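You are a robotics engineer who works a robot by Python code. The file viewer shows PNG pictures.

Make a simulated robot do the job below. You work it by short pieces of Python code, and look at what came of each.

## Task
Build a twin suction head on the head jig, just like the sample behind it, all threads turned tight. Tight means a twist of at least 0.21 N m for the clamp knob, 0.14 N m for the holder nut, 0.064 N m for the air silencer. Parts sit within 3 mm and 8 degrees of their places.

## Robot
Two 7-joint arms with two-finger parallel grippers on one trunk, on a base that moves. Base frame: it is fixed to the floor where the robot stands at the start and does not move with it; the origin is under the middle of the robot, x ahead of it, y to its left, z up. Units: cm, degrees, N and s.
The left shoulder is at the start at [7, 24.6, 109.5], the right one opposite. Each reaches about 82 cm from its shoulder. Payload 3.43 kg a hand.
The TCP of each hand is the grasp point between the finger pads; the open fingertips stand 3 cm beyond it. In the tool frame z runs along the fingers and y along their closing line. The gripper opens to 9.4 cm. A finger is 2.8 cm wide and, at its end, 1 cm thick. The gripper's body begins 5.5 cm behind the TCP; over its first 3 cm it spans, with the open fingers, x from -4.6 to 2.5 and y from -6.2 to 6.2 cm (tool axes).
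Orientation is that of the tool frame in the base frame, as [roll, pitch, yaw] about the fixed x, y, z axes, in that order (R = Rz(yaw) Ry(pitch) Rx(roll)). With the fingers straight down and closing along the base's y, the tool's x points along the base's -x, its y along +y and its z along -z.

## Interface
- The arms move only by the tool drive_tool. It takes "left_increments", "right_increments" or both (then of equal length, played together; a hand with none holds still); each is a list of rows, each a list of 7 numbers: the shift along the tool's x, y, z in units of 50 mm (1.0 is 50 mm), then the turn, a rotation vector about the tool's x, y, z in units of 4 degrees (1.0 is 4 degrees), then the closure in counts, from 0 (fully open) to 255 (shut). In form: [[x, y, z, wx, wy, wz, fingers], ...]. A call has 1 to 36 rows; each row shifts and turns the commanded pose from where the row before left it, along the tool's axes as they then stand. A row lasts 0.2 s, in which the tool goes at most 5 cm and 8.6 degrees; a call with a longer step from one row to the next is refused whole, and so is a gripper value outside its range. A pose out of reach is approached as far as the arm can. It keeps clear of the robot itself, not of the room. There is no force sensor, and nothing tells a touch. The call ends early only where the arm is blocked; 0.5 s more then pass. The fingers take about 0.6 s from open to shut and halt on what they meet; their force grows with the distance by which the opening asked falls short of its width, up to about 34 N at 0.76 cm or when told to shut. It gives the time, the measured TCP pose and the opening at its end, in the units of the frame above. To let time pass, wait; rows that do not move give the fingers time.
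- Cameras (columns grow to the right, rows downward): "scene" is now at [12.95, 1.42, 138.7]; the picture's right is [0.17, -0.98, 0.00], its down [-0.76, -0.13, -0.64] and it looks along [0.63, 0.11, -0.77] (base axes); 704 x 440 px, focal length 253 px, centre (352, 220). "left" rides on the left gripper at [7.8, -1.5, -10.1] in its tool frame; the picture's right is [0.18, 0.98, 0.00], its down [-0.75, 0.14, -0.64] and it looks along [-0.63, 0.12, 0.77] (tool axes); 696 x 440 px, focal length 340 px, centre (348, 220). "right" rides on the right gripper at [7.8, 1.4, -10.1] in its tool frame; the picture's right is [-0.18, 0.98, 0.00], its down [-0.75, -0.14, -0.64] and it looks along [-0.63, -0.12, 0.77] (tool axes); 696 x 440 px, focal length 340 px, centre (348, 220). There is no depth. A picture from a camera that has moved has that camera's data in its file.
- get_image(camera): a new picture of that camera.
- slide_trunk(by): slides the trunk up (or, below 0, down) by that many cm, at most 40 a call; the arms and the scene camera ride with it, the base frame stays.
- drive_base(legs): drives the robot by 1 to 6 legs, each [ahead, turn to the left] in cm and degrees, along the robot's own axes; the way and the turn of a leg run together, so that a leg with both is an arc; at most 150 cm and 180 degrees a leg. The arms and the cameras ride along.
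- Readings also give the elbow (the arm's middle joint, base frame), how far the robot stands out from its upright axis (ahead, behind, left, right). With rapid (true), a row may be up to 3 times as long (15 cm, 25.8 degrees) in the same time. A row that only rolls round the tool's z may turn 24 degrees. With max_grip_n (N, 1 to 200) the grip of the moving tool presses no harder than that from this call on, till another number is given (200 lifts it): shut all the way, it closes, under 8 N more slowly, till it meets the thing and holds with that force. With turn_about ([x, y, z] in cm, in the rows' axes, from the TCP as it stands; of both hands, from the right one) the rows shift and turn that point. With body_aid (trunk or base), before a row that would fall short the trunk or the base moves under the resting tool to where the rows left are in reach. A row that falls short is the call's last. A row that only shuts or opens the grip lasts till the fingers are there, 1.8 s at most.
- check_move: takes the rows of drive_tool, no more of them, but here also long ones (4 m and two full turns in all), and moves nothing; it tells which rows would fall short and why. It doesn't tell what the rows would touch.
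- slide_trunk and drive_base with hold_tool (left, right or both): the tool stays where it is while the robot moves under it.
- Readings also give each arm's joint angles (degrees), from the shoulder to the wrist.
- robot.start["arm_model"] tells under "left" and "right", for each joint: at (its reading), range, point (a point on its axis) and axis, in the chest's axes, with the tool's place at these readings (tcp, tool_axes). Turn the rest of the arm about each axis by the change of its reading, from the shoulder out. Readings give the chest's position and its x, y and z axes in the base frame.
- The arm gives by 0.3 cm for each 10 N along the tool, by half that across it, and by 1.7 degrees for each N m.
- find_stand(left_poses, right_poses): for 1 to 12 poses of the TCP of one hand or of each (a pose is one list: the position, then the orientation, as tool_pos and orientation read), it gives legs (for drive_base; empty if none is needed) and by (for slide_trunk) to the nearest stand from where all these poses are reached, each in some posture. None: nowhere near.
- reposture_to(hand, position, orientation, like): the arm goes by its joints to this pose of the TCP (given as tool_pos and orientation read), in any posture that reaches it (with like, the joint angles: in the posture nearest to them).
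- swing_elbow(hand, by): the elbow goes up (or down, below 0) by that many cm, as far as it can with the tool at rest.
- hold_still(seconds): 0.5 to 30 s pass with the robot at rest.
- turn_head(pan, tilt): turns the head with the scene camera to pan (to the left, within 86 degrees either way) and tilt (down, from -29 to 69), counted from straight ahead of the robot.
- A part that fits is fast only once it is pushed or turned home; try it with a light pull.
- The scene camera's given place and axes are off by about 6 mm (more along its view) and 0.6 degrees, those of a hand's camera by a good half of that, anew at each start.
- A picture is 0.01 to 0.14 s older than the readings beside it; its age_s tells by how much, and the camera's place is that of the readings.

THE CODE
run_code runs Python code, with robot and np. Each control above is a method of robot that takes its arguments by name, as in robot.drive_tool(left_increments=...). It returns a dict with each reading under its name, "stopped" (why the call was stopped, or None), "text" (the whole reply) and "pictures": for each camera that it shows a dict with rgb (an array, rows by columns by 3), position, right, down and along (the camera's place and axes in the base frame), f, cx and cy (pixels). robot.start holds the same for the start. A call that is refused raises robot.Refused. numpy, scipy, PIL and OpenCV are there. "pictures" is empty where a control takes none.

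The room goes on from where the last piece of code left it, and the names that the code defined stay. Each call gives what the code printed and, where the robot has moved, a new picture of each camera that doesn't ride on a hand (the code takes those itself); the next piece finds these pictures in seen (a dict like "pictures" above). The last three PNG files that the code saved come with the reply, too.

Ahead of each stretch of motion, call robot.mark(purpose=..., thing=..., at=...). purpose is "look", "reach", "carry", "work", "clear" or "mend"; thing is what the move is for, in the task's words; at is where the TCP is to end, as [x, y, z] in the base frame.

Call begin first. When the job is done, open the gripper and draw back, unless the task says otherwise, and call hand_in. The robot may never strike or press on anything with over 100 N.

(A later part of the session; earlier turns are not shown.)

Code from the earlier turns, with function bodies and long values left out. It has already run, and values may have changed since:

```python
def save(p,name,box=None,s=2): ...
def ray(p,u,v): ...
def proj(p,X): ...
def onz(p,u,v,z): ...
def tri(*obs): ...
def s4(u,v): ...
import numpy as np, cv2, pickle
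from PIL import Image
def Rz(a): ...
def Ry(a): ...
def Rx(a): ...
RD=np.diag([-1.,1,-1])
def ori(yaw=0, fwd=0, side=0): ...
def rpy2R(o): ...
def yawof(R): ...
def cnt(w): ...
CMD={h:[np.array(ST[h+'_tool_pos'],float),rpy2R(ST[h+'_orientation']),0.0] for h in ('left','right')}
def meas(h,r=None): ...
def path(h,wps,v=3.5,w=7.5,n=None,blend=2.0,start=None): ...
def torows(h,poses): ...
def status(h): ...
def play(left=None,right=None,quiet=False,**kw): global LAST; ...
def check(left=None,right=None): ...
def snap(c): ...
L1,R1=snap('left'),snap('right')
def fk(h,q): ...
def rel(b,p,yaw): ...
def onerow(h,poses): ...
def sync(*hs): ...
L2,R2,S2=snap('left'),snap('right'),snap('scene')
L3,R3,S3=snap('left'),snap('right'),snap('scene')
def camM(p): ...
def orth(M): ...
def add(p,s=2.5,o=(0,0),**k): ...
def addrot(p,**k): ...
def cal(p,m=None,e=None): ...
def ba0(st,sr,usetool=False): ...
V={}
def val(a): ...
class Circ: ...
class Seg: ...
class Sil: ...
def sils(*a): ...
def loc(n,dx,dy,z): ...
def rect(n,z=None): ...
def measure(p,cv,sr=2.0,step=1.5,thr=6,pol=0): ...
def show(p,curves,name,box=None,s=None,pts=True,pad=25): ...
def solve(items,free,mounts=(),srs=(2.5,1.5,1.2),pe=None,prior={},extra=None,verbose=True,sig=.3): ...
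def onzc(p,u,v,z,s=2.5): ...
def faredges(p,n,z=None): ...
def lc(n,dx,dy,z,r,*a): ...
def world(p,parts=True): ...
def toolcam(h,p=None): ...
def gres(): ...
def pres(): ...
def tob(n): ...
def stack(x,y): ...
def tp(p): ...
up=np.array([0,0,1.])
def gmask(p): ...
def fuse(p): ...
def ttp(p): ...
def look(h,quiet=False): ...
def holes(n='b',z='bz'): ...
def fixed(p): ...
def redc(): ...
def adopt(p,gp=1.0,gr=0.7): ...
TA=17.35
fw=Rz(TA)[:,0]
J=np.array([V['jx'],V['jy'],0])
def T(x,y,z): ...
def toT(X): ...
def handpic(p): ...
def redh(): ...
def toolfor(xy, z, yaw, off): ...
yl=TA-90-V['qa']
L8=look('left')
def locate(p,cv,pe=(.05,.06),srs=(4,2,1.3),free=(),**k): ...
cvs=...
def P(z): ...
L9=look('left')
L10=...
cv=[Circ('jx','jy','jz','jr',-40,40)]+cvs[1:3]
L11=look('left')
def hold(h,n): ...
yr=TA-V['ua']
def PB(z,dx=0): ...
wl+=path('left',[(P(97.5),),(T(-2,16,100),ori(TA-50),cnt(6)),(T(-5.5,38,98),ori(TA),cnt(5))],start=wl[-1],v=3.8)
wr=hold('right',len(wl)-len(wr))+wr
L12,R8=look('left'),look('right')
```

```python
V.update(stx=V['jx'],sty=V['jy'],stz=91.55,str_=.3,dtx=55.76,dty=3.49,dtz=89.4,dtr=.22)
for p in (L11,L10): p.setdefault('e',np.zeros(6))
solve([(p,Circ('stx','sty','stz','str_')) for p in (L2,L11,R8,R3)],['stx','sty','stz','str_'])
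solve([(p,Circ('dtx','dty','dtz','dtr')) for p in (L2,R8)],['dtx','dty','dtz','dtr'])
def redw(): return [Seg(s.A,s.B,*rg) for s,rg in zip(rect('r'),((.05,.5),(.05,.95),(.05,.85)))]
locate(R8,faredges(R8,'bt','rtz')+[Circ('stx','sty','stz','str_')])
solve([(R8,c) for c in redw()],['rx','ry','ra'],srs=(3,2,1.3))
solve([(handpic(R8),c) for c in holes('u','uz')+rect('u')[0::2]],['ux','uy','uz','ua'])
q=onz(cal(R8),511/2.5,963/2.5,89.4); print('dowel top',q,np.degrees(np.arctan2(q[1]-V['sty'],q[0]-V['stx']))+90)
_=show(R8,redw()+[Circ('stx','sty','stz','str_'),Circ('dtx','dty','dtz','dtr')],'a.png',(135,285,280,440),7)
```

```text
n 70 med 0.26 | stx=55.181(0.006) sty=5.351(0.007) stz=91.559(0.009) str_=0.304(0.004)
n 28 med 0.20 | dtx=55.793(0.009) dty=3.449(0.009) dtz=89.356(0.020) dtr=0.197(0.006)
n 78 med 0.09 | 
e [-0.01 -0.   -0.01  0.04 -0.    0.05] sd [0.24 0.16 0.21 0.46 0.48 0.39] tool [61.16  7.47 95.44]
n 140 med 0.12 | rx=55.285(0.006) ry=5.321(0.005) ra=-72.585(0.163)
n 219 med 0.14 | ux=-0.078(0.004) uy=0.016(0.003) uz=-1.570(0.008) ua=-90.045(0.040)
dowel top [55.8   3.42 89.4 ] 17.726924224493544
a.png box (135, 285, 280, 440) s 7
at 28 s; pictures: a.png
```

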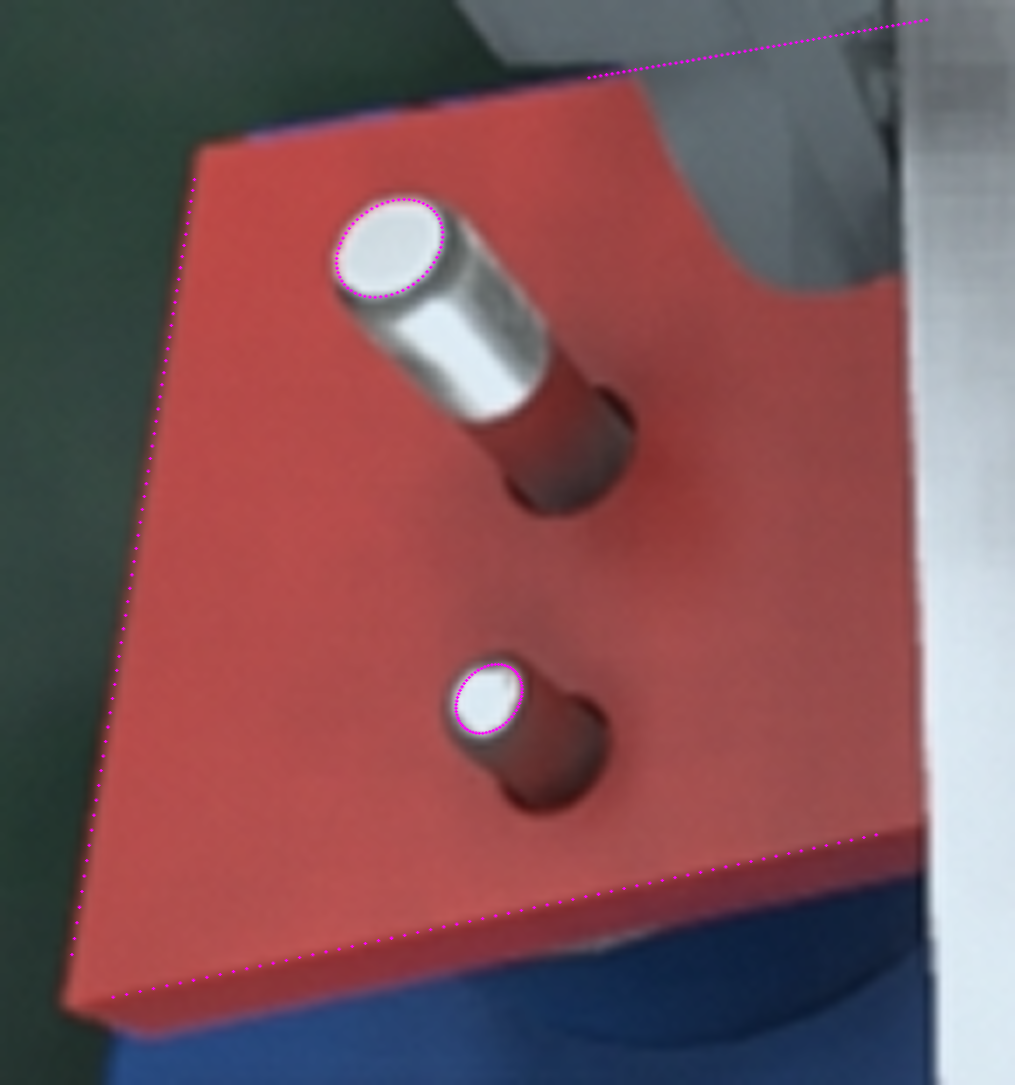

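```python
def inw(p,local):
    t,Rt=ttp(p); return t+Rt@RD@np.array(local,float)
J=np.array([55.18,5.36,0])
hb=[V['ux'],V['uy'],V['uz']-1.6]
d=J+[0,0,92.2]-inw(R8,hb); print(d)
c0=CMD['right'][0]+d; O=CMD['right'][1]
robot.mark(purpose='carry',thing='bar',at=[55.2,5.4,91.4])
play(right=path('right',[(c0,)],n=5))
R9=look('right')
locate(R9,faredges(R9,'bt','rtz'))
print('hole bottom',inw(R9,hb))
_=show(R9,faredges(R9,'bt','rtz')+rect('jp')+rect('r'),'a.png',(0,0,696,440),2.5)
```

```text
[-5.99 -2.01 -0.07]
right t=29.9 pos [55.29  5.49 95.41] yaw 107.4 err [-0.08  0.09  0.08] rot [-0.32  0.01  0.01] w 5.79 j [118.7, 31.0, 67.5, 110.4, -42.2, -90.9, 7.9]
right #28 tool [55.35  5.53 95.39] yaw 107.30 tilt [-0.27 -0.11] | minus cmd [-0.02  0.13  0.06] cam-reading [ 0.13  0.09 -0.04]
n 65 med 0.13 | 
e [-0.03 -0.01 -0.05 -0.03  0.05  0.01] sd [0.4  0.4  0.38 0.51 0.49 0.52] tool [55.31  5.52 95.34]
hole bottom [55.32  5.42 92.17]
a.png box (0, 0, 696, 440) s 2.5
at 30 s; pictures: scene, a.png
```

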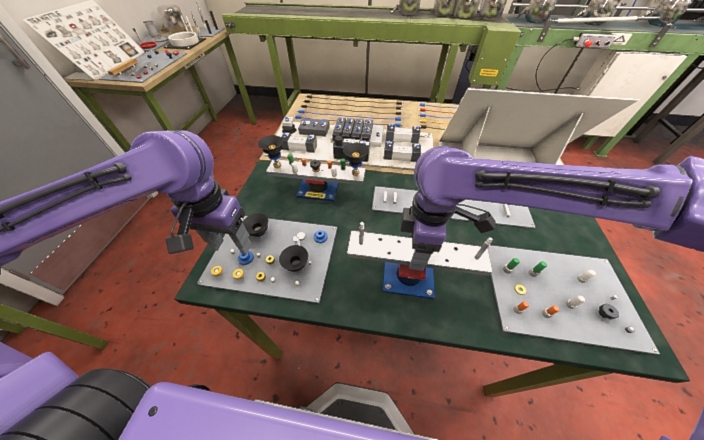

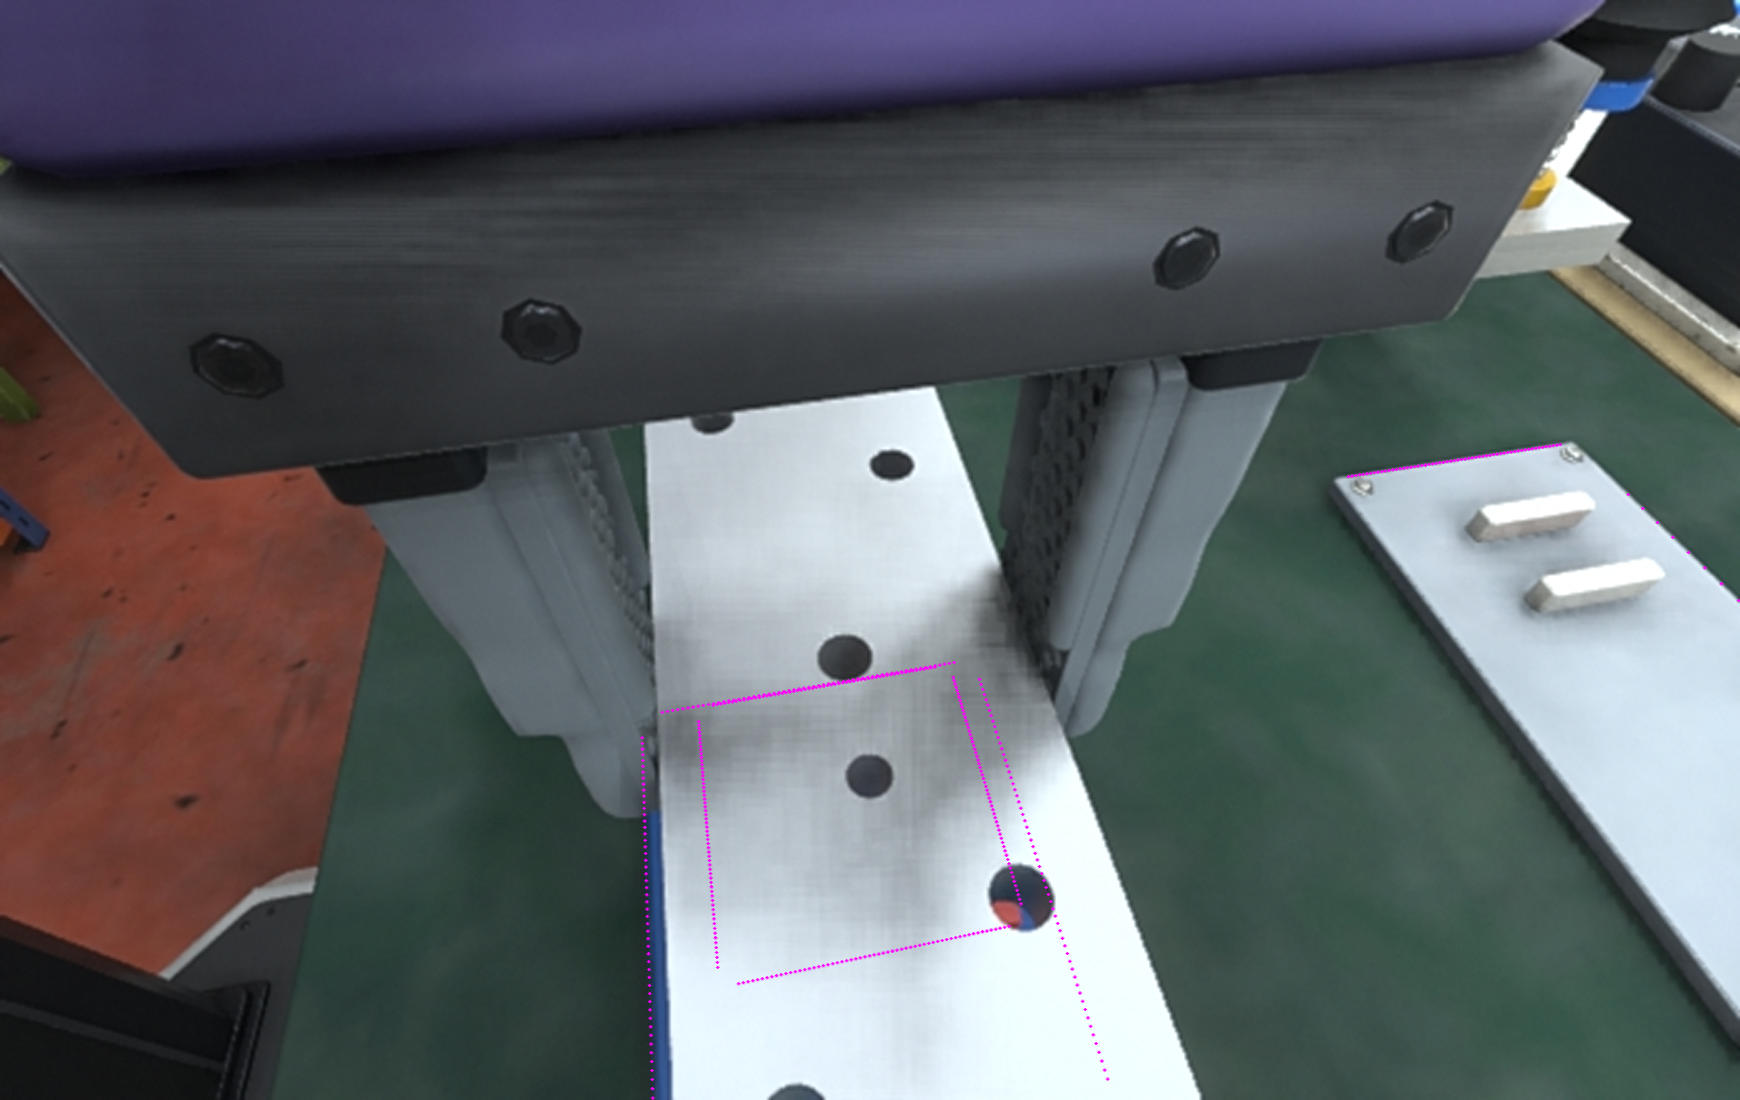

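```python
a=show(R9,rect('r'),None,(385,340,430,380),14); b=show(R9,rect('jp'),None,(240,320,285,360),14); c=show(R8,rect('jp'),None,(130,400,175,440),14)
Image.fromarray(np.hstack([a,b,c])).save('a.png')
for p in (R8,R9,L8,L11,R3,R2,L2):
    c=cal(p)
    for k,s in enumerate(rect('jp')):
        m=measure(p,s,3.0)
        if m: 
            r=((m[1]-proj(c,s(m[0],c['position'])))*m[2]).sum(1); print(p['cam'],p['id'],k,len(r),np.percentile(r,[25,50,75]))
```

```text
right 27 3 7 [-1.12 -1.03 -0.94]
right 28 0 40 [-2.23 -2.02 -1.06]
right 28 2 10 [-1.18  0.68  1.51]
right 28 3 14 [-0.11  0.66  1.29]
left 22 0 49 [-1.45 -1.18 -0.33]
left 22 1 8 [0.26 0.81 1.7 ]
left 22 2 40 [-0.25 -0.13 -0.01]
left 22 3 8 [0.71 1.74 2.65]
left 25 0 40 [-0.68 -0.14  0.04]
left 25 1 10 [-0.73  0.07  1.16]
left 25 2 39 [-0.19 -0.01  0.14]
left 25 3 36 [1.03 1.19 1.36]
right 10 0 25 [-0.06  0.01  0.09]
right 10 1 68 [0.2  0.34 0.48]
right 7 0 15 [-0.6  -0.54 -0.52]
right 7 1 44 [0.18 0.24 0.3 ]
right 7 2 3 [-1.5  -0.08 -0.05]
left 6 0 70 [-1.6  -1.34 -0.64]
left 6 1 60 [-0.09 -0.02  0.1 ]
left 6 2 60 [-0.23 -0.03  0.14]
left 6 3 63 [-0.13 -0.05  0.22]
at 30 s; pictures: a.png
```

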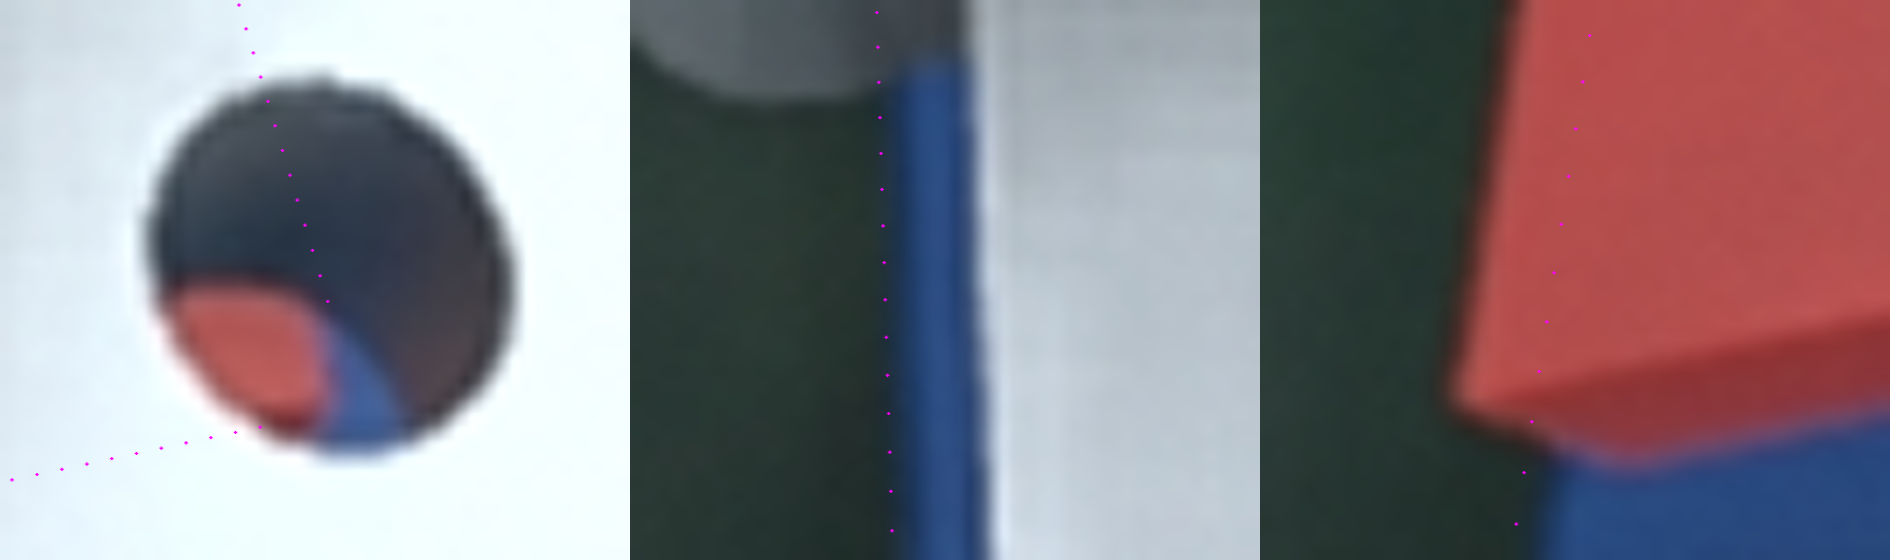

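```python
c0=CMD['right'][0]+np.array([-0.16,-0.06,0]); zb=92.17   # bar's underside at c0
def dn(z): return (c0+(z-zb)*up,O,255)
play(right=[dn(z) for z in (92.1,91.85,91.6,91.35,91.1,90.9)])
R10=look('right'); print('underside',inw(R10,hb))
if inw(R10,hb)[2]<91.15:
    play(right=[dn(z) for z in (90.4,89.9,89.55,89.3,89.05,88.8)])
    R11=look('right'); print('underside',inw(R11,hb))
else: R11=R10
solve([(handpic(R11),c) for c in holes('u','uz')+rect('u')[0::2]],['ux','uy','uz','ua'])
Image.fromarray(np.hstack([show(R10,[],None,(220,200,480,440),3.4),show(R11,[],None,(220,200,480,440),3.4)])).save('a.png')
```

```text
right t=31.6 pos [55.12  5.55 94.23] yaw 107.4 err [-0.09  0.21  0.17] rot [-0.32  0.01  0.01] w 5.79 j [117.7, 30.8, 66.7, 111.0, -44.1, -89.2, 7.9]
right #29 tool [55.15  5.51 94.21] yaw 107.35 tilt [-0.29 -0.02] | minus cmd [-0.06  0.17  0.15] cam-reading [ 0.06 -0.08 -0.05]
underside [55.16  5.42 91.04]
right t=33.1 pos [55.03  5.48 92.05] yaw 107.4 err [-0.18  0.14  0.09] rot [-0.32  0.01  0.01] w 5.79 j [115.9, 30.5, 65.2, 111.5, -47.5, -86.4, 7.6]
right #30 tool [55.13  5.47 92.  ] yaw 107.32 tilt [-0.28 -0.04] | minus cmd [-0.08  0.13  0.04] cam-reading [ 0.2  -0.01 -0.1 ]
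underside [55.14  5.38 88.83]
n 210 med 0.15 | ux=-0.079(0.004) uy=0.017(0.003) uz=-1.568(0.008) ua=-90.045(0.040)
at 33 s; pictures: scene, a.png
```

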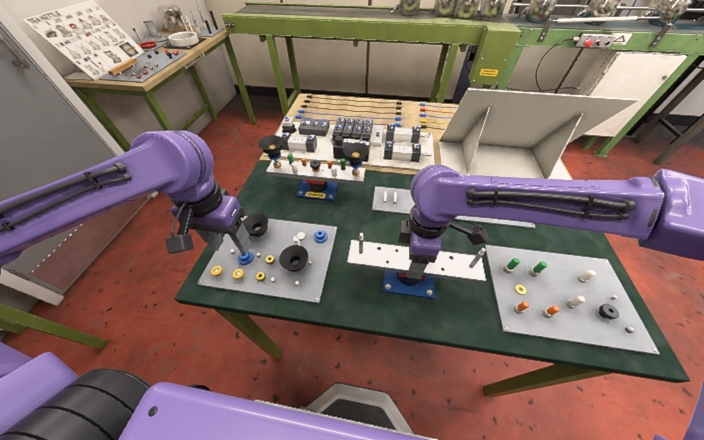

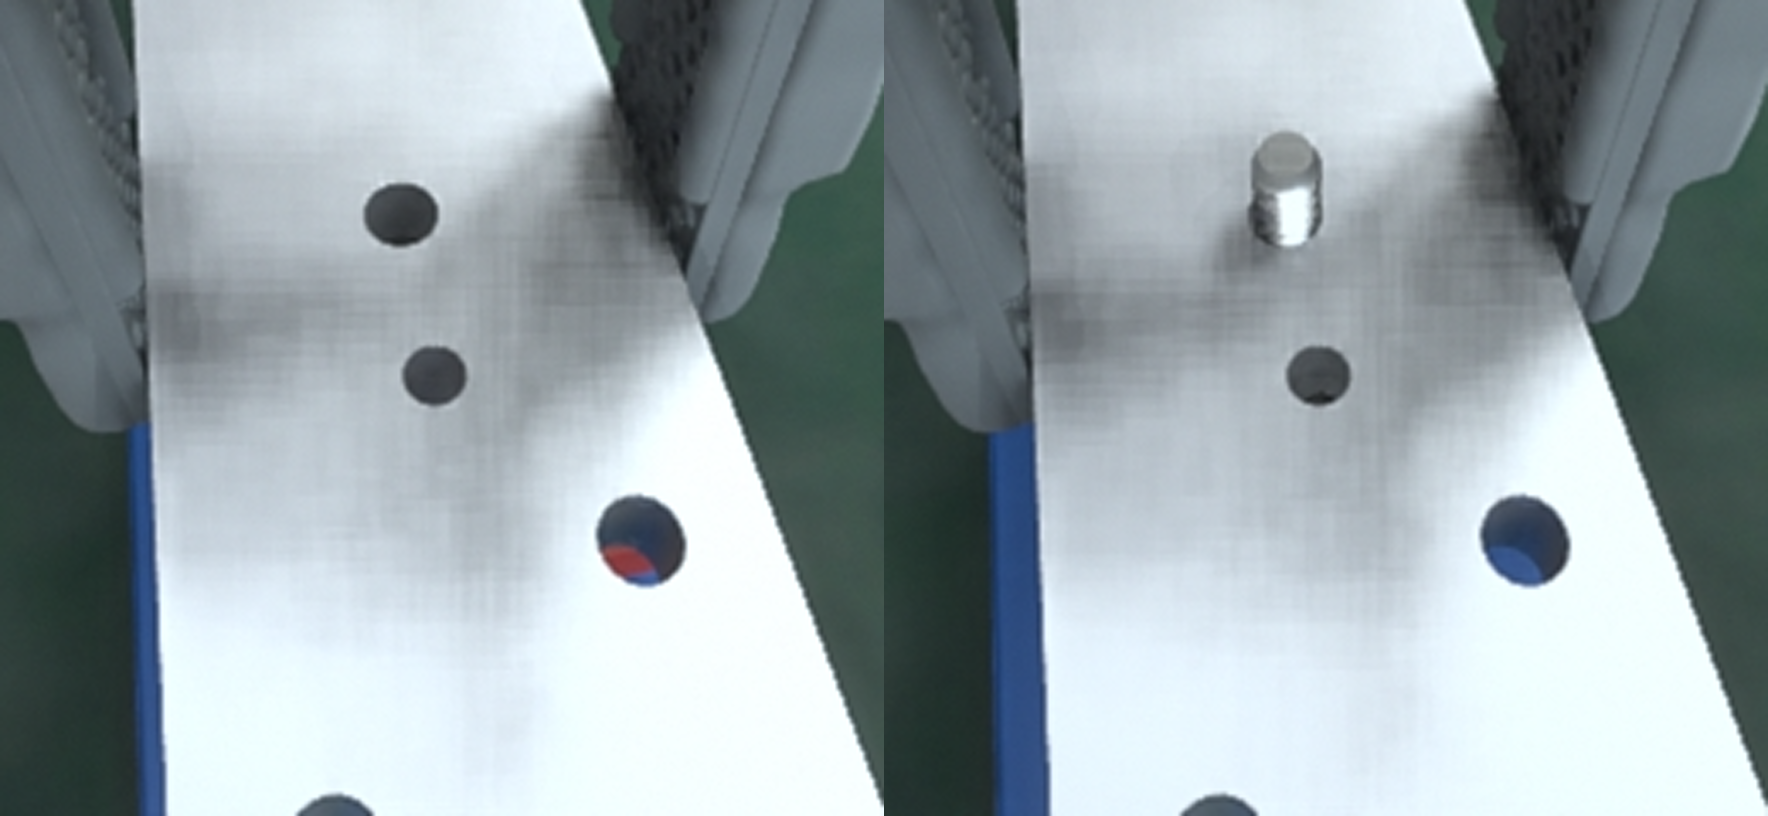

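```python
play(right=[dn(z) for z in (88.5,88.25,88.05,88.05)])
R12=look('right'); print('underside',inw(R12,hb))
assert inw(R12,hb)[2]<88.4
robot.mark(purpose='clear',thing='bar',at=[55.2,5.4,97])
w=[(c0+(88.25-zb)*up,O,cnt(6.8)),(c0+(88.5-zb)*up,O,cnt(7.4))]
w+=path('right',[(T(0,0,97),)],start=w[-1],n=3)
play(right=w)
R13=look('right')
W=np.array([V['wx'],V['wy'],0])
robot.mark(purpose='reach',thing='washer',at=(W+91*up).tolist())
play(right=path('right',[(T(-1,-6,101.5),ori(TA+70),cnt(6)),(T(-1,-18,101.5),ori(TA+25)),(W-fw+91*up,ori(TA),cnt(4.0))],v=3.5))
R14=look('right')
V.update(bx=J[0],by=J[1],bz=89.8,ba=TA)
show(R13,holes()+rect('b')+[Circ('stx','sty','stz','str_')],'a.png',(0,0,696,440),2.5); _=show(R14,[Circ('wx','wy','wz','wr')]+faredges(R14,'rt'),'b.png',(0,0,696,440),2.5)
```

```text
right t=34.2 pos [55.17  5.46 91.38] yaw 107.4 err [-0.04  0.12  0.17] rot [-0.32  0.01  0.01] w 5.79 j [114.3, 30.6, 65.8, 111.2, -48.8, -86.7, 8.0]
right #31 tool [55.19  5.48 91.34] yaw 107.32 tilt [-0.32 -0.05] | minus cmd [-0.02  0.14  0.14] cam-reading [ 0.04  0.04 -0.08]
underside [55.2   5.38 88.17]
right t=36.3 pos [55.18  5.55 97.15] yaw 107.4 err [0.   0.19 0.15] rot [-0.32  0.01  0.01] w 7.39 j [120.6, 31.2, 68.4, 110.1, -39.2, -92.9, 8.1]
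right #32 tool [55.18  5.52 97.1 ] yaw 107.34 tilt [-0.31 -0.03] | minus cmd [-0.    0.16  0.1 ] cam-reading [-0.   -0.07 -0.1 ]
right t=40.0 pos [ 61.72 -19.46  91.17] yaw 17.3 err [-0.19  0.02  0.17] rot [-0.1  -0.03 -0.05] w 3.98 j [141.9, 71.9, 33.6, 120.3, -52.7, -93.3, 66.8]
right #33 tool [ 61.75 -19.53  91.12] yaw 17.32 tilt [-0.13 -0.02] | minus cmd [-0.15 -0.05  0.12] cam-reading [ 0.07 -0.13 -0.1 ]
a.png box (0, 0, 696, 440) s 2.5
b.png box (0, 0, 696, 440) s 2.5
at 40 s; pictures: scene, a.png, b.png
```

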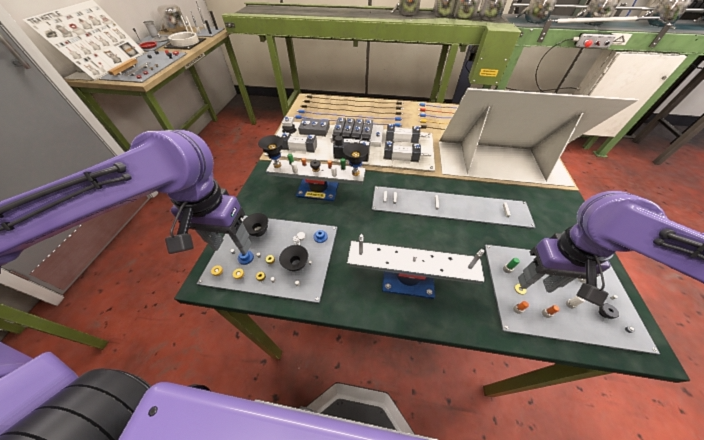

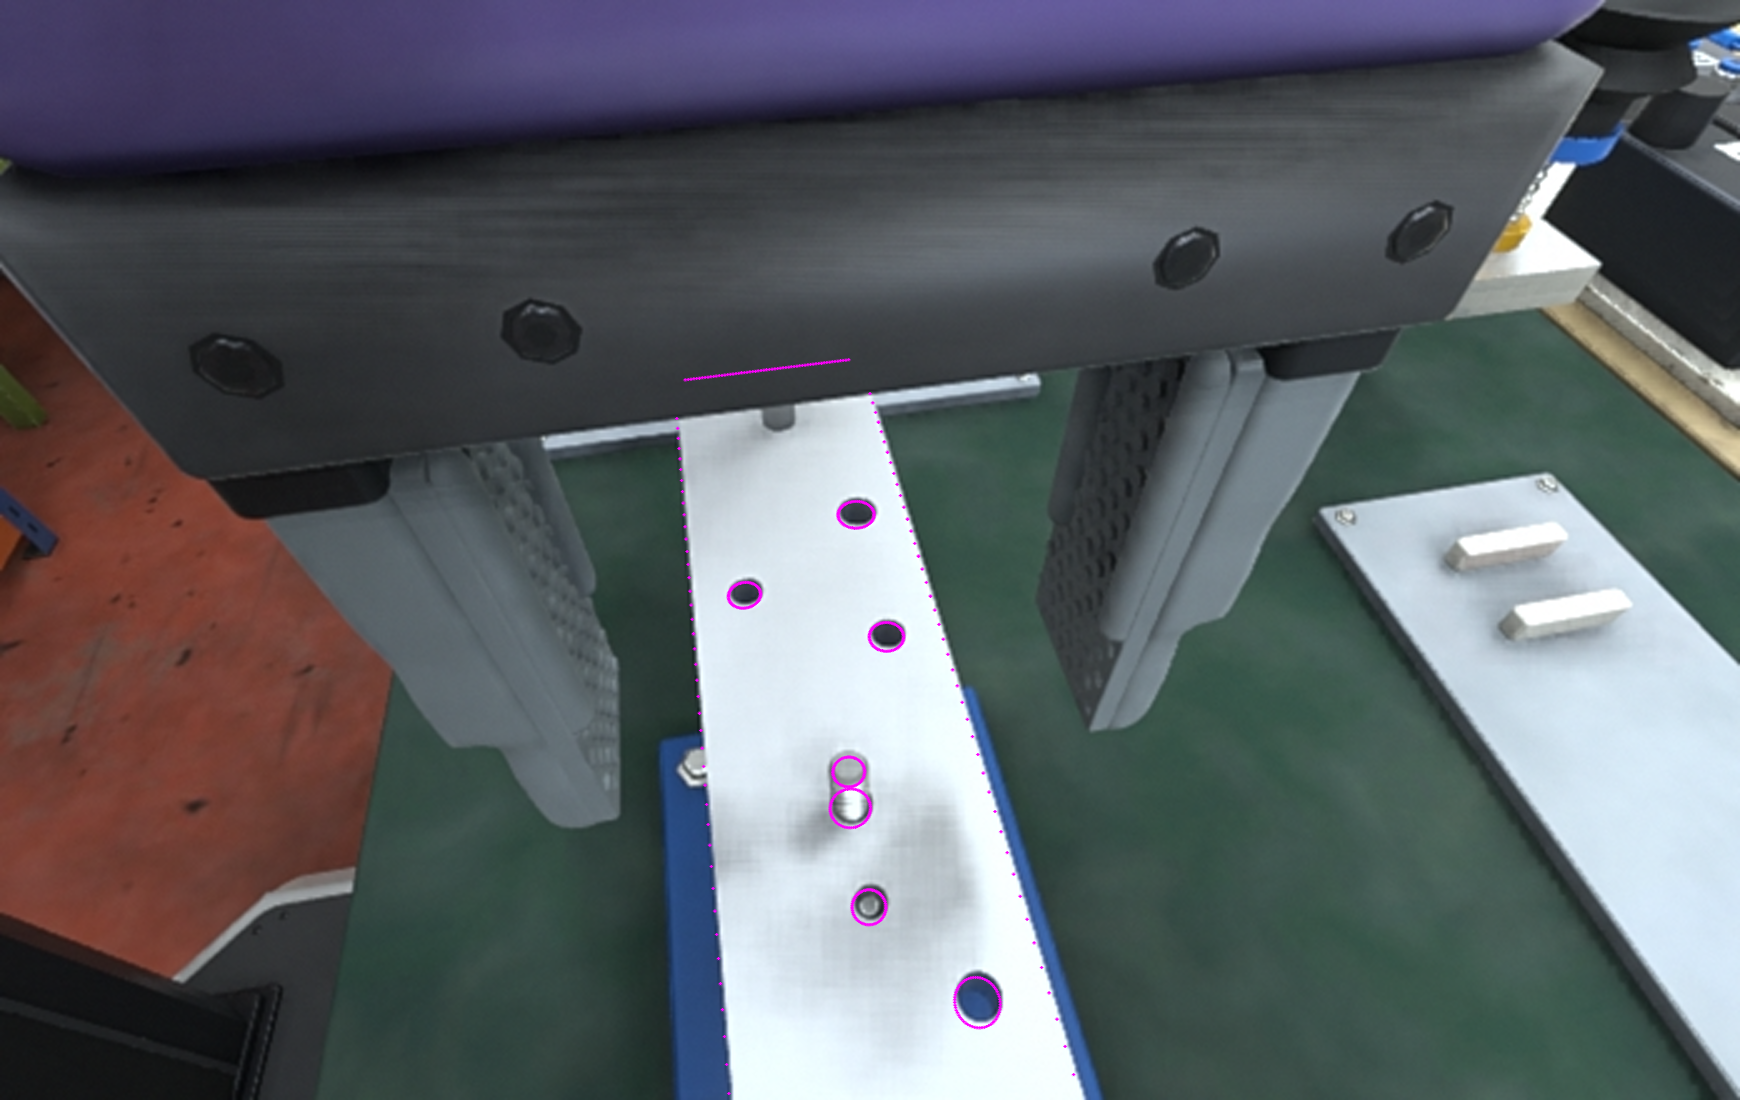

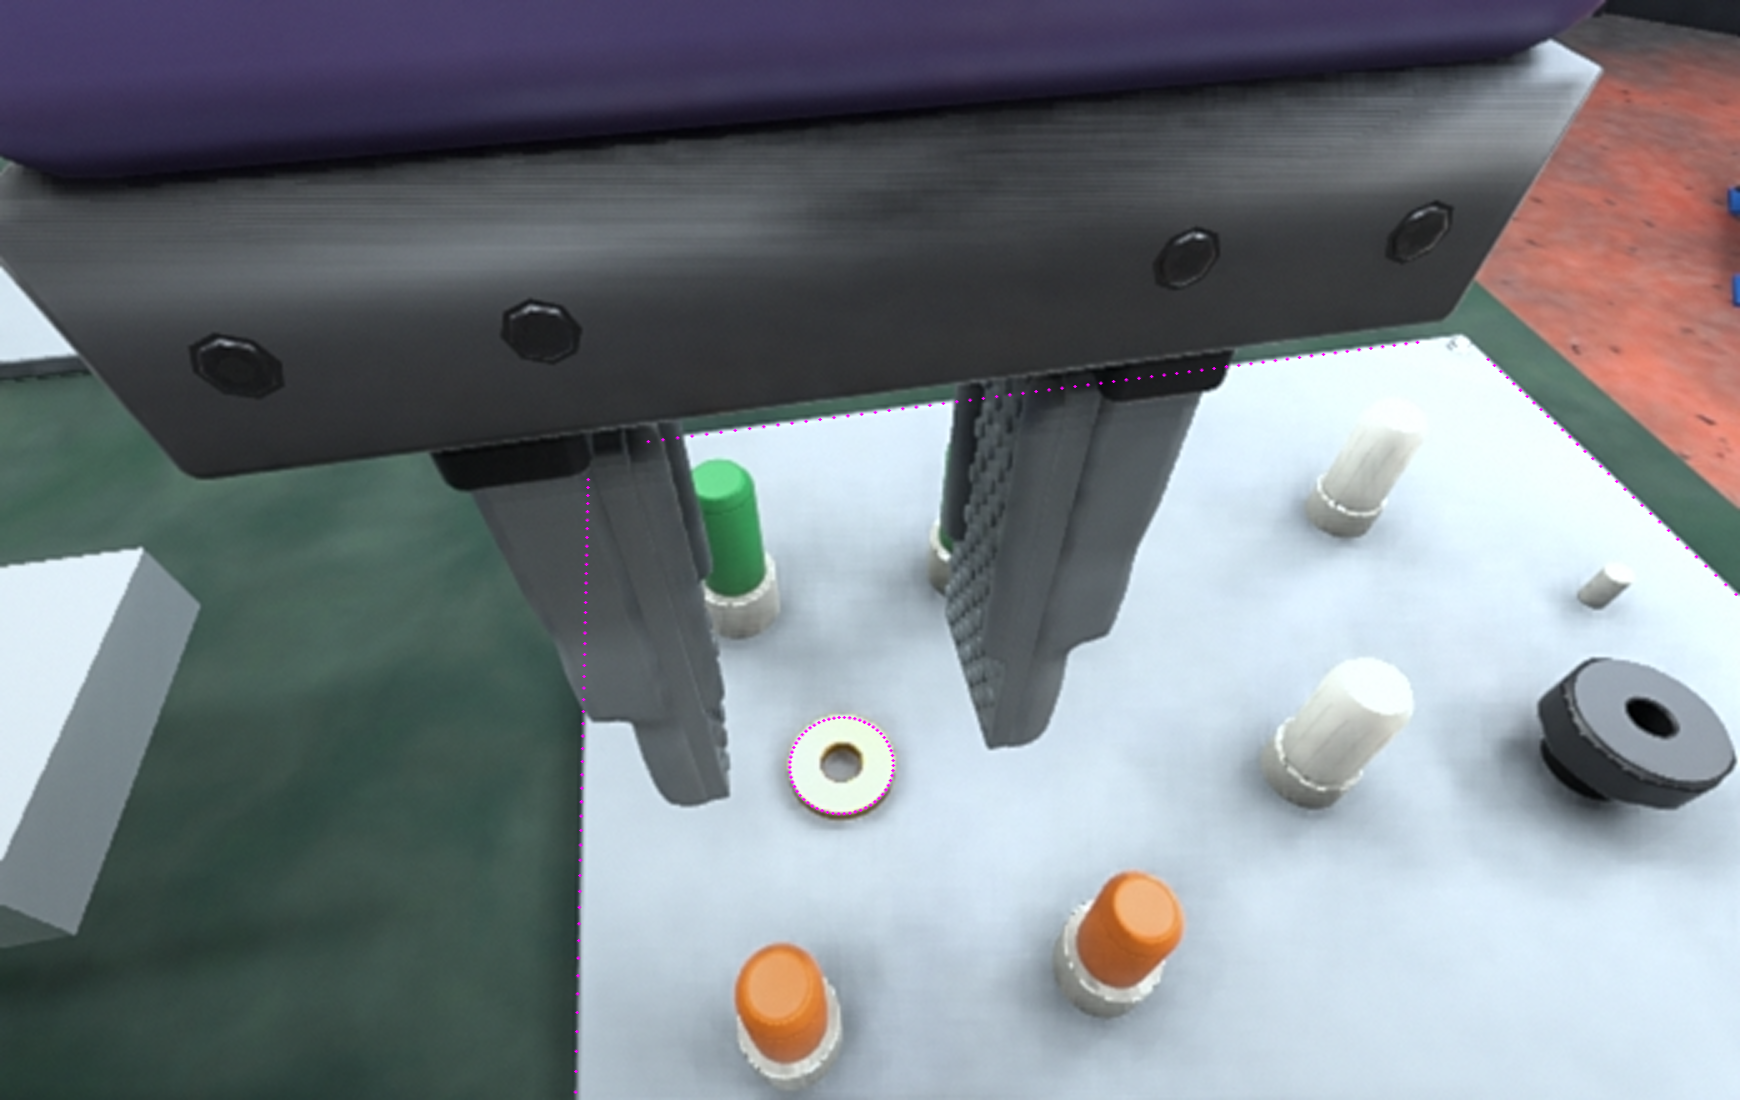

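```python
locate(R13,faredges(R13,'bt','rtz')+faredges(R13,'jp')[1:]+[Circ('stx','sty','stz','str_')])
solve([(R13,c) for c in holes()[1:]+rect('b')[0::2]],['bx','by','bz','ba'])
locate(R14,faredges(R14,'rt'))
V.update(wz=83.05,wr=1.2,whr=.45)
q=onzc(R14,842,763,83.05); V.update(wx=q[0],wy=q[1])
its=[(p,c) for p in (R14,R1,R2,L2) for c in (Circ('wx','wy','wz','whr'),Circ('wx','wy','wz','wr'))]
solve(its,['wx','wy','wz','wr','whr'],srs=(2,1.3,1))
cw=[Circ('wx','wy','wz','whr'),Circ('wx','wy','wz','wr'),Circ('wx','wy','rtz','wr',-80,80),Circ('wx','wy','rtz','whr',100,260)]
Image.fromarray(np.hstack([show(R14,cw,None,(305,275,370,340),12),show(R14,[],None,(305,275,370,340),12)])).save('a.png')
Image.fromarray(np.hstack([show(R14,[],None,(596,210,696,340),7),show(R1,[],None,(490,270,620,400),7)])).save('b.png')
save(L1,'c.png',(330,310,420,390),12)
```

```text
n 151 med 0.14 | 
e [-0.02 -0.09 -0.03 -0.01  0.01 -0.02] sd [0.2  0.23 0.32 0.47 0.42 0.34] tool [55.16  5.43 97.07]
n 233 med 0.10 | bx=55.188(0.004) by=5.358(0.008) bz=89.799(0.015) ba=17.325(0.041)
n 92 med 0.09 | 
e [-0.05  0.01 -0.01 -0.    0.03 -0.01] sd [0.28 0.25 0.21 0.44 0.49 0.48] tool [ 61.7  -19.52  91.1 ]
n 319 med 0.20 | wx=62.855(0.009) wy=-19.179(0.006) wz=83.201(0.018) wr=1.177(0.006) whr=0.472(0.006)
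at 40 s; pictures: a.png, b.png, c.png
```

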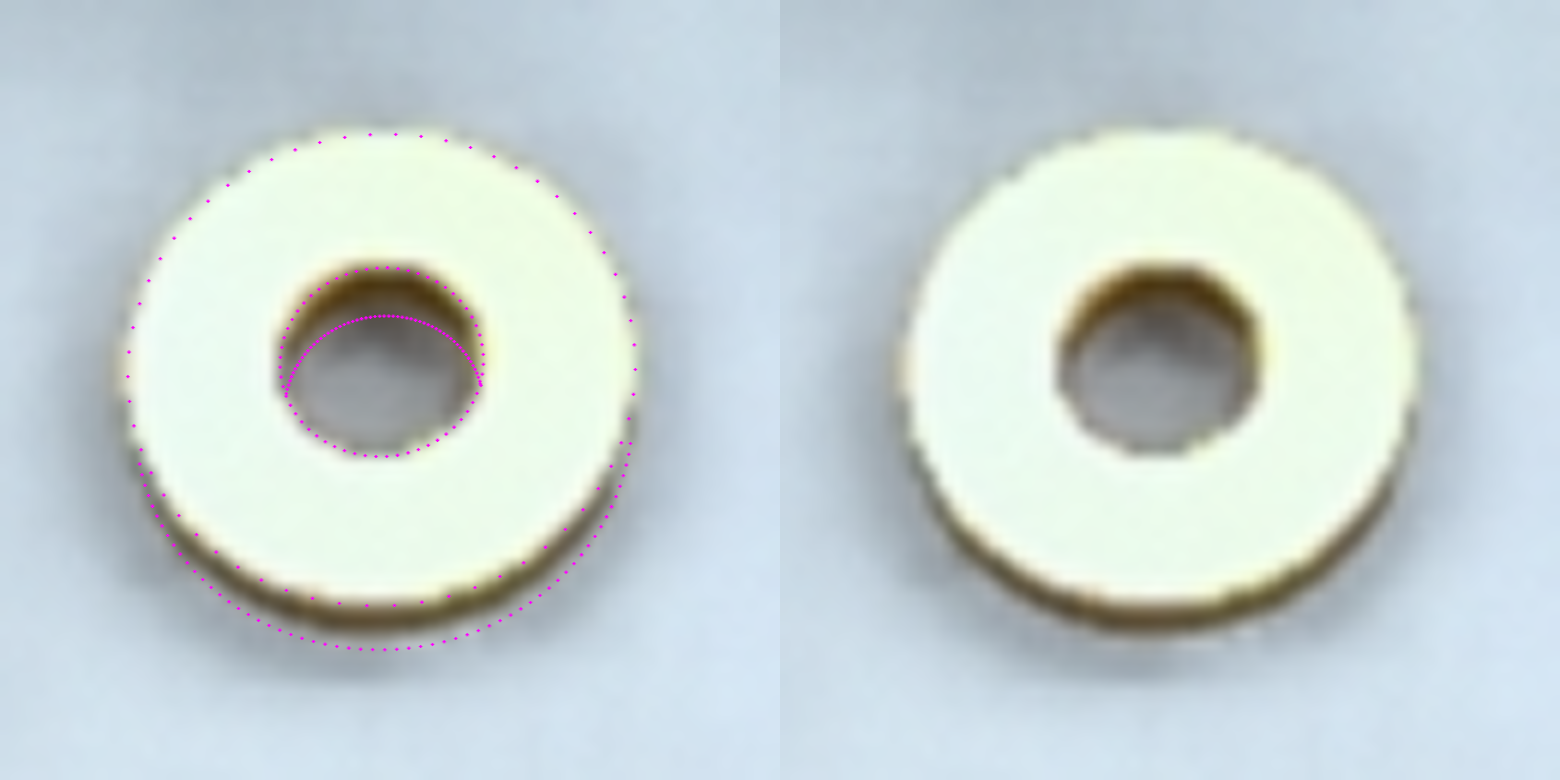

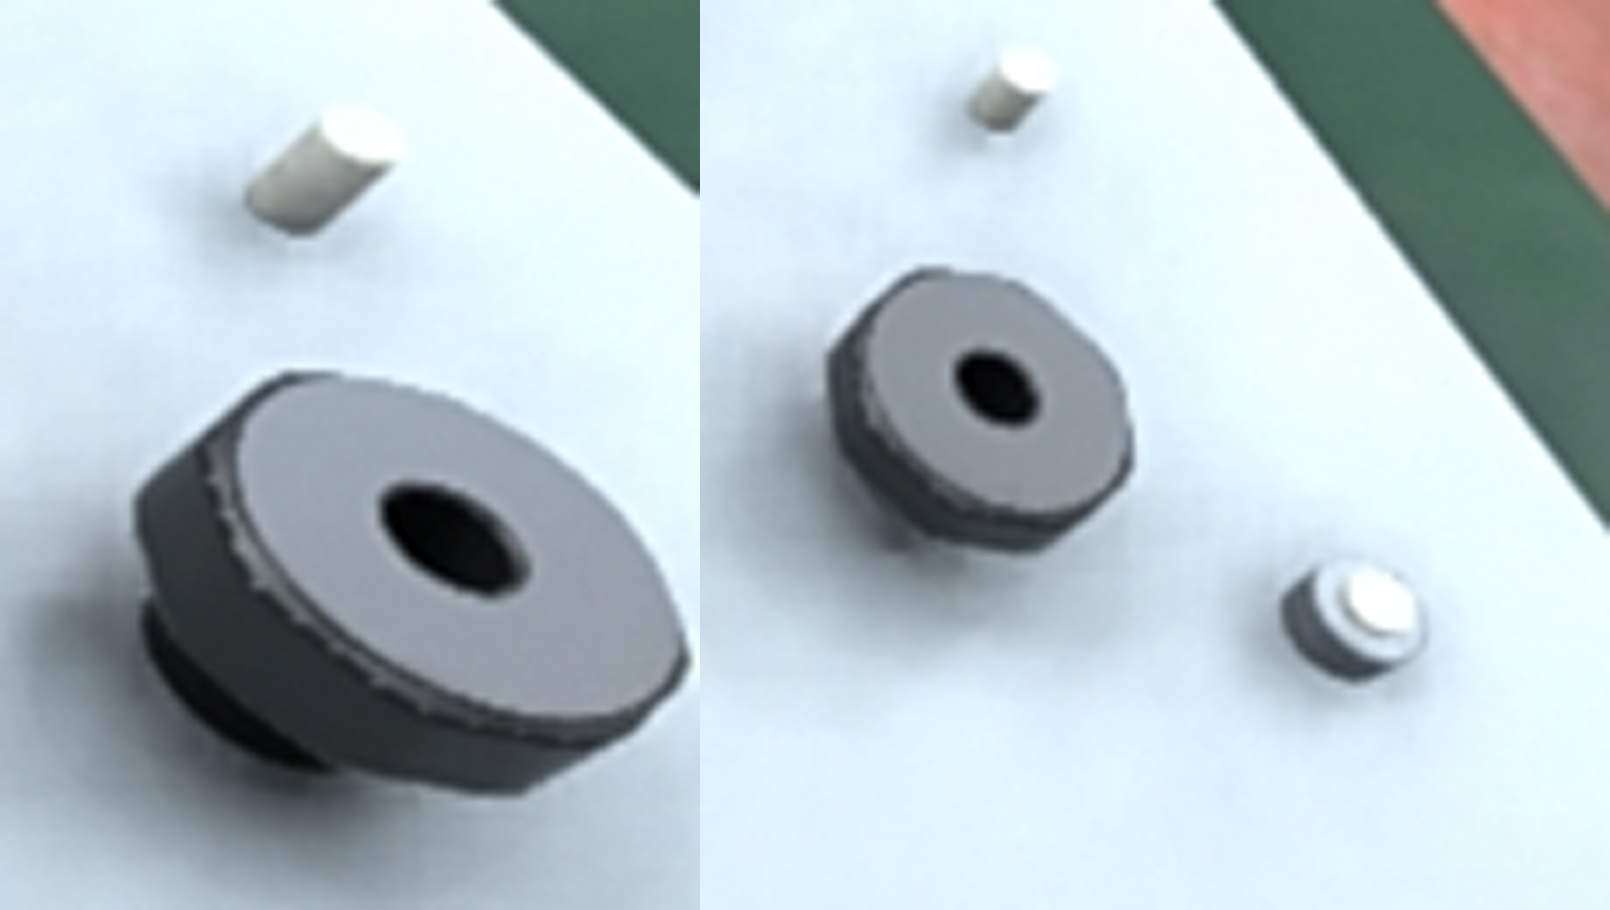

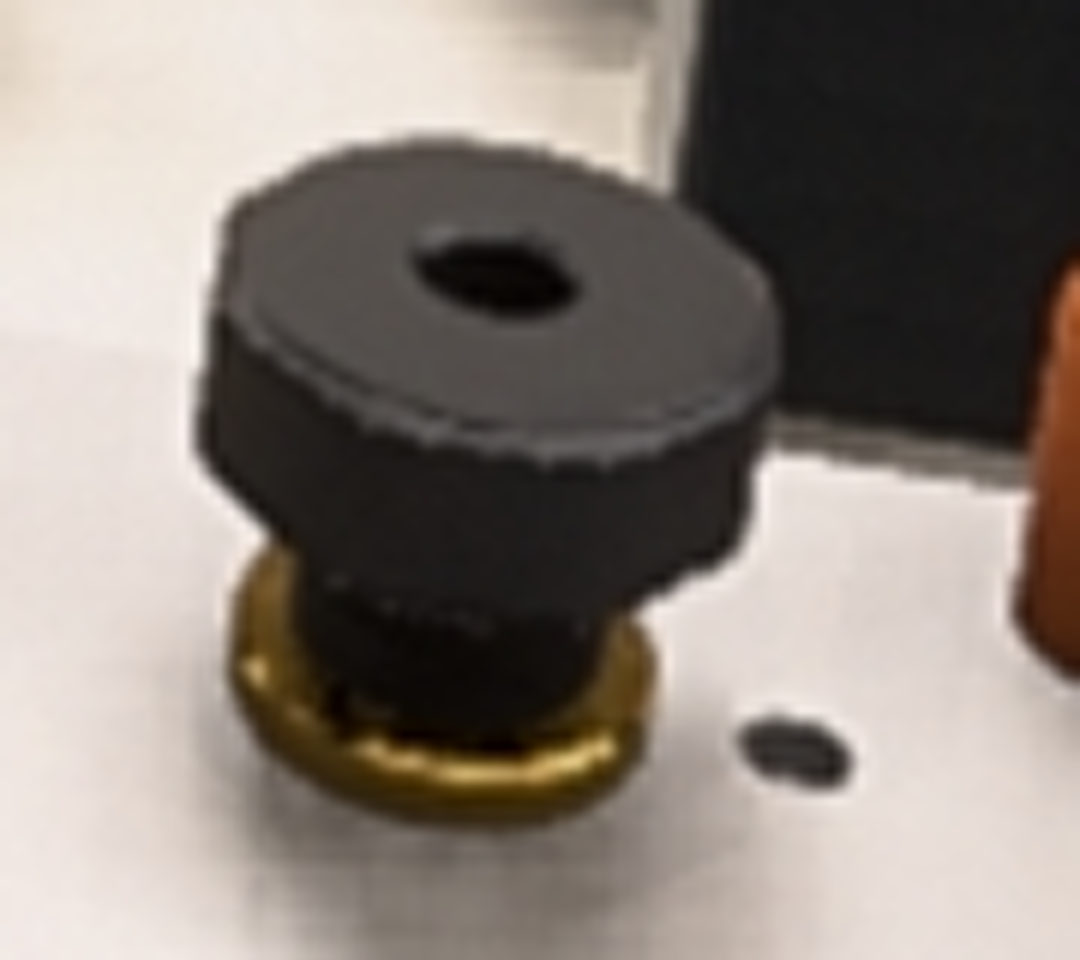

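```python
V['trz']=82.8
adopt(R14); W=np.array([V['wx'],V['wy'],0])
robot.mark(purpose='reach',thing='washer',at=(W+85.85*up).tolist())
play(right=path('right',[(W+88.5*up,ori(TA)),(W+86.05*up,None,cnt(3.4))],v=1.5,blend=1))
R15=look('right')
locate(R15,[Circ('wx','wy','wz','whr'),Circ('wx','wy','wz','wr')]+faredges(R15,'rt'))
_=show(R15,cw,'a.png',(220,170,480,380),5)
```

```text
right t=41.7 pos [ 62.96 -19.01  86.1 ] yaw 17.3 err [0.11 0.17 0.05] rot [-0.1  -0.35 -0.05] w 3.49 j [132.1, 68.0, 34.5, 116.6, -59.9, -82.6, 62.9]
right #34 tool [ 63.04 -18.97  86.05] yaw 17.31 tilt [-0.11 -0.34] | minus cmd [0.18 0.21 0.  ] cam-reading [ 0.16  0.09 -0.1 ]
n 151 med 0.20 | 
e [ 0.03 -0.08  0.02  0.05  0.04 -0.01] sd [0.12 0.14 0.16 0.42 0.49 0.55] tool [ 63.06 -19.04  86.07]
a.png box (220, 170, 480, 380) s 5
at 42 s; pictures: scene, a.png
```

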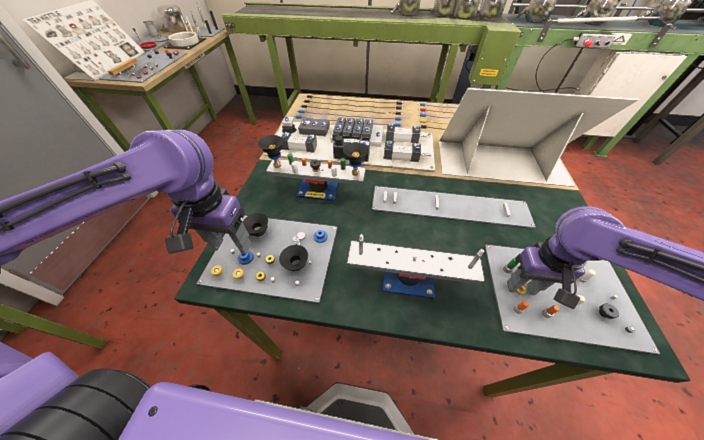

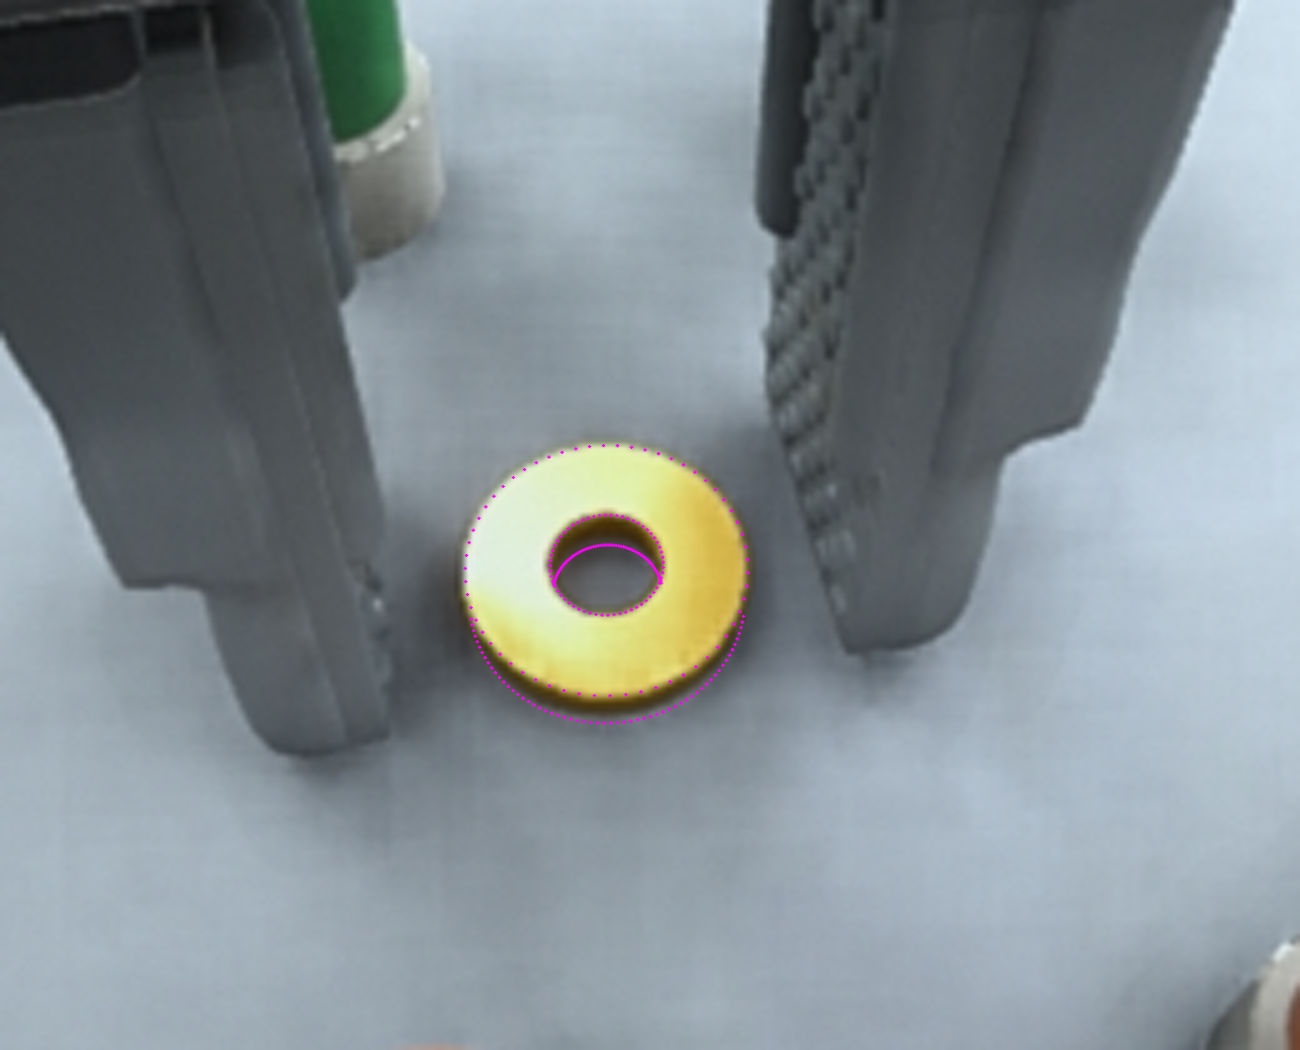

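```python
adopt(R15,gr=.6)
g=W+85.83*up
play(right=[(g+.1*up,ori(TA),cnt(3.2)),(g,ori(TA),cnt(3.0)),(g,ori(TA),cnt(2.8)),(g,ori(TA),255)],max_grip_n=14)
R16=look('right')
robot.mark(purpose='carry',thing='washer',at=T(0,0,93).tolist())
play(right=path('right',[(g+6.5*up,)],v=2))
R17=look('right')
V.update(ax=0,ay=0,az=83.2-85.87)
def washh(): return [Circ('ax','ay','az','whr'),Circ('ax','ay','az','wr')]
for p in (R16,R17): solve([(handpic(p),c) for c in washh()],['ax','ay'],srs=(4,2,1.3))
Image.fromarray(np.hstack([show(handpic(p),washh(),None,(280,220,400,340),7) for p in (R16,R17)])).save('a.png')
```

```text
right t=43.1 pos [ 62.67 -19.22  85.79] yaw 17.2 err [-0.18 -0.04 -0.04] rot [-0.28  0.23 -0.15] w 2.3 j [131.9, 68.0, 34.2, 116.8, -60.0, -82.5, 62.9]
right #35 tool [ 62.83 -19.19  85.8 ] yaw 17.25 tilt [-0.27  0.13] | minus cmd [-0.03 -0.01 -0.03] cam-reading [0.32 0.06 0.01]
right t=44.8 pos [ 62.67 -19.17  92.24] yaw 17.2 err [-0.18  0.01 -0.09] rot [-0.28  0.23 -0.15] w 2.3 j [140.6, 69.7, 36.0, 117.6, -50.1, -94.1, 66.2]
right #36 tool [ 62.8  -19.16  92.2 ] yaw 17.26 tilt [-0.24  0.16] | minus cmd [-0.06  0.02 -0.13] cam-reading [ 0.25  0.02 -0.08]
n 89 med 0.29 | ax=0.113(0.007) ay=0.005(0.007)
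n 80 med 0.22 | ax=0.128(0.007) ay=0.012(0.008)
at 45 s; pictures: scene, a.png
```

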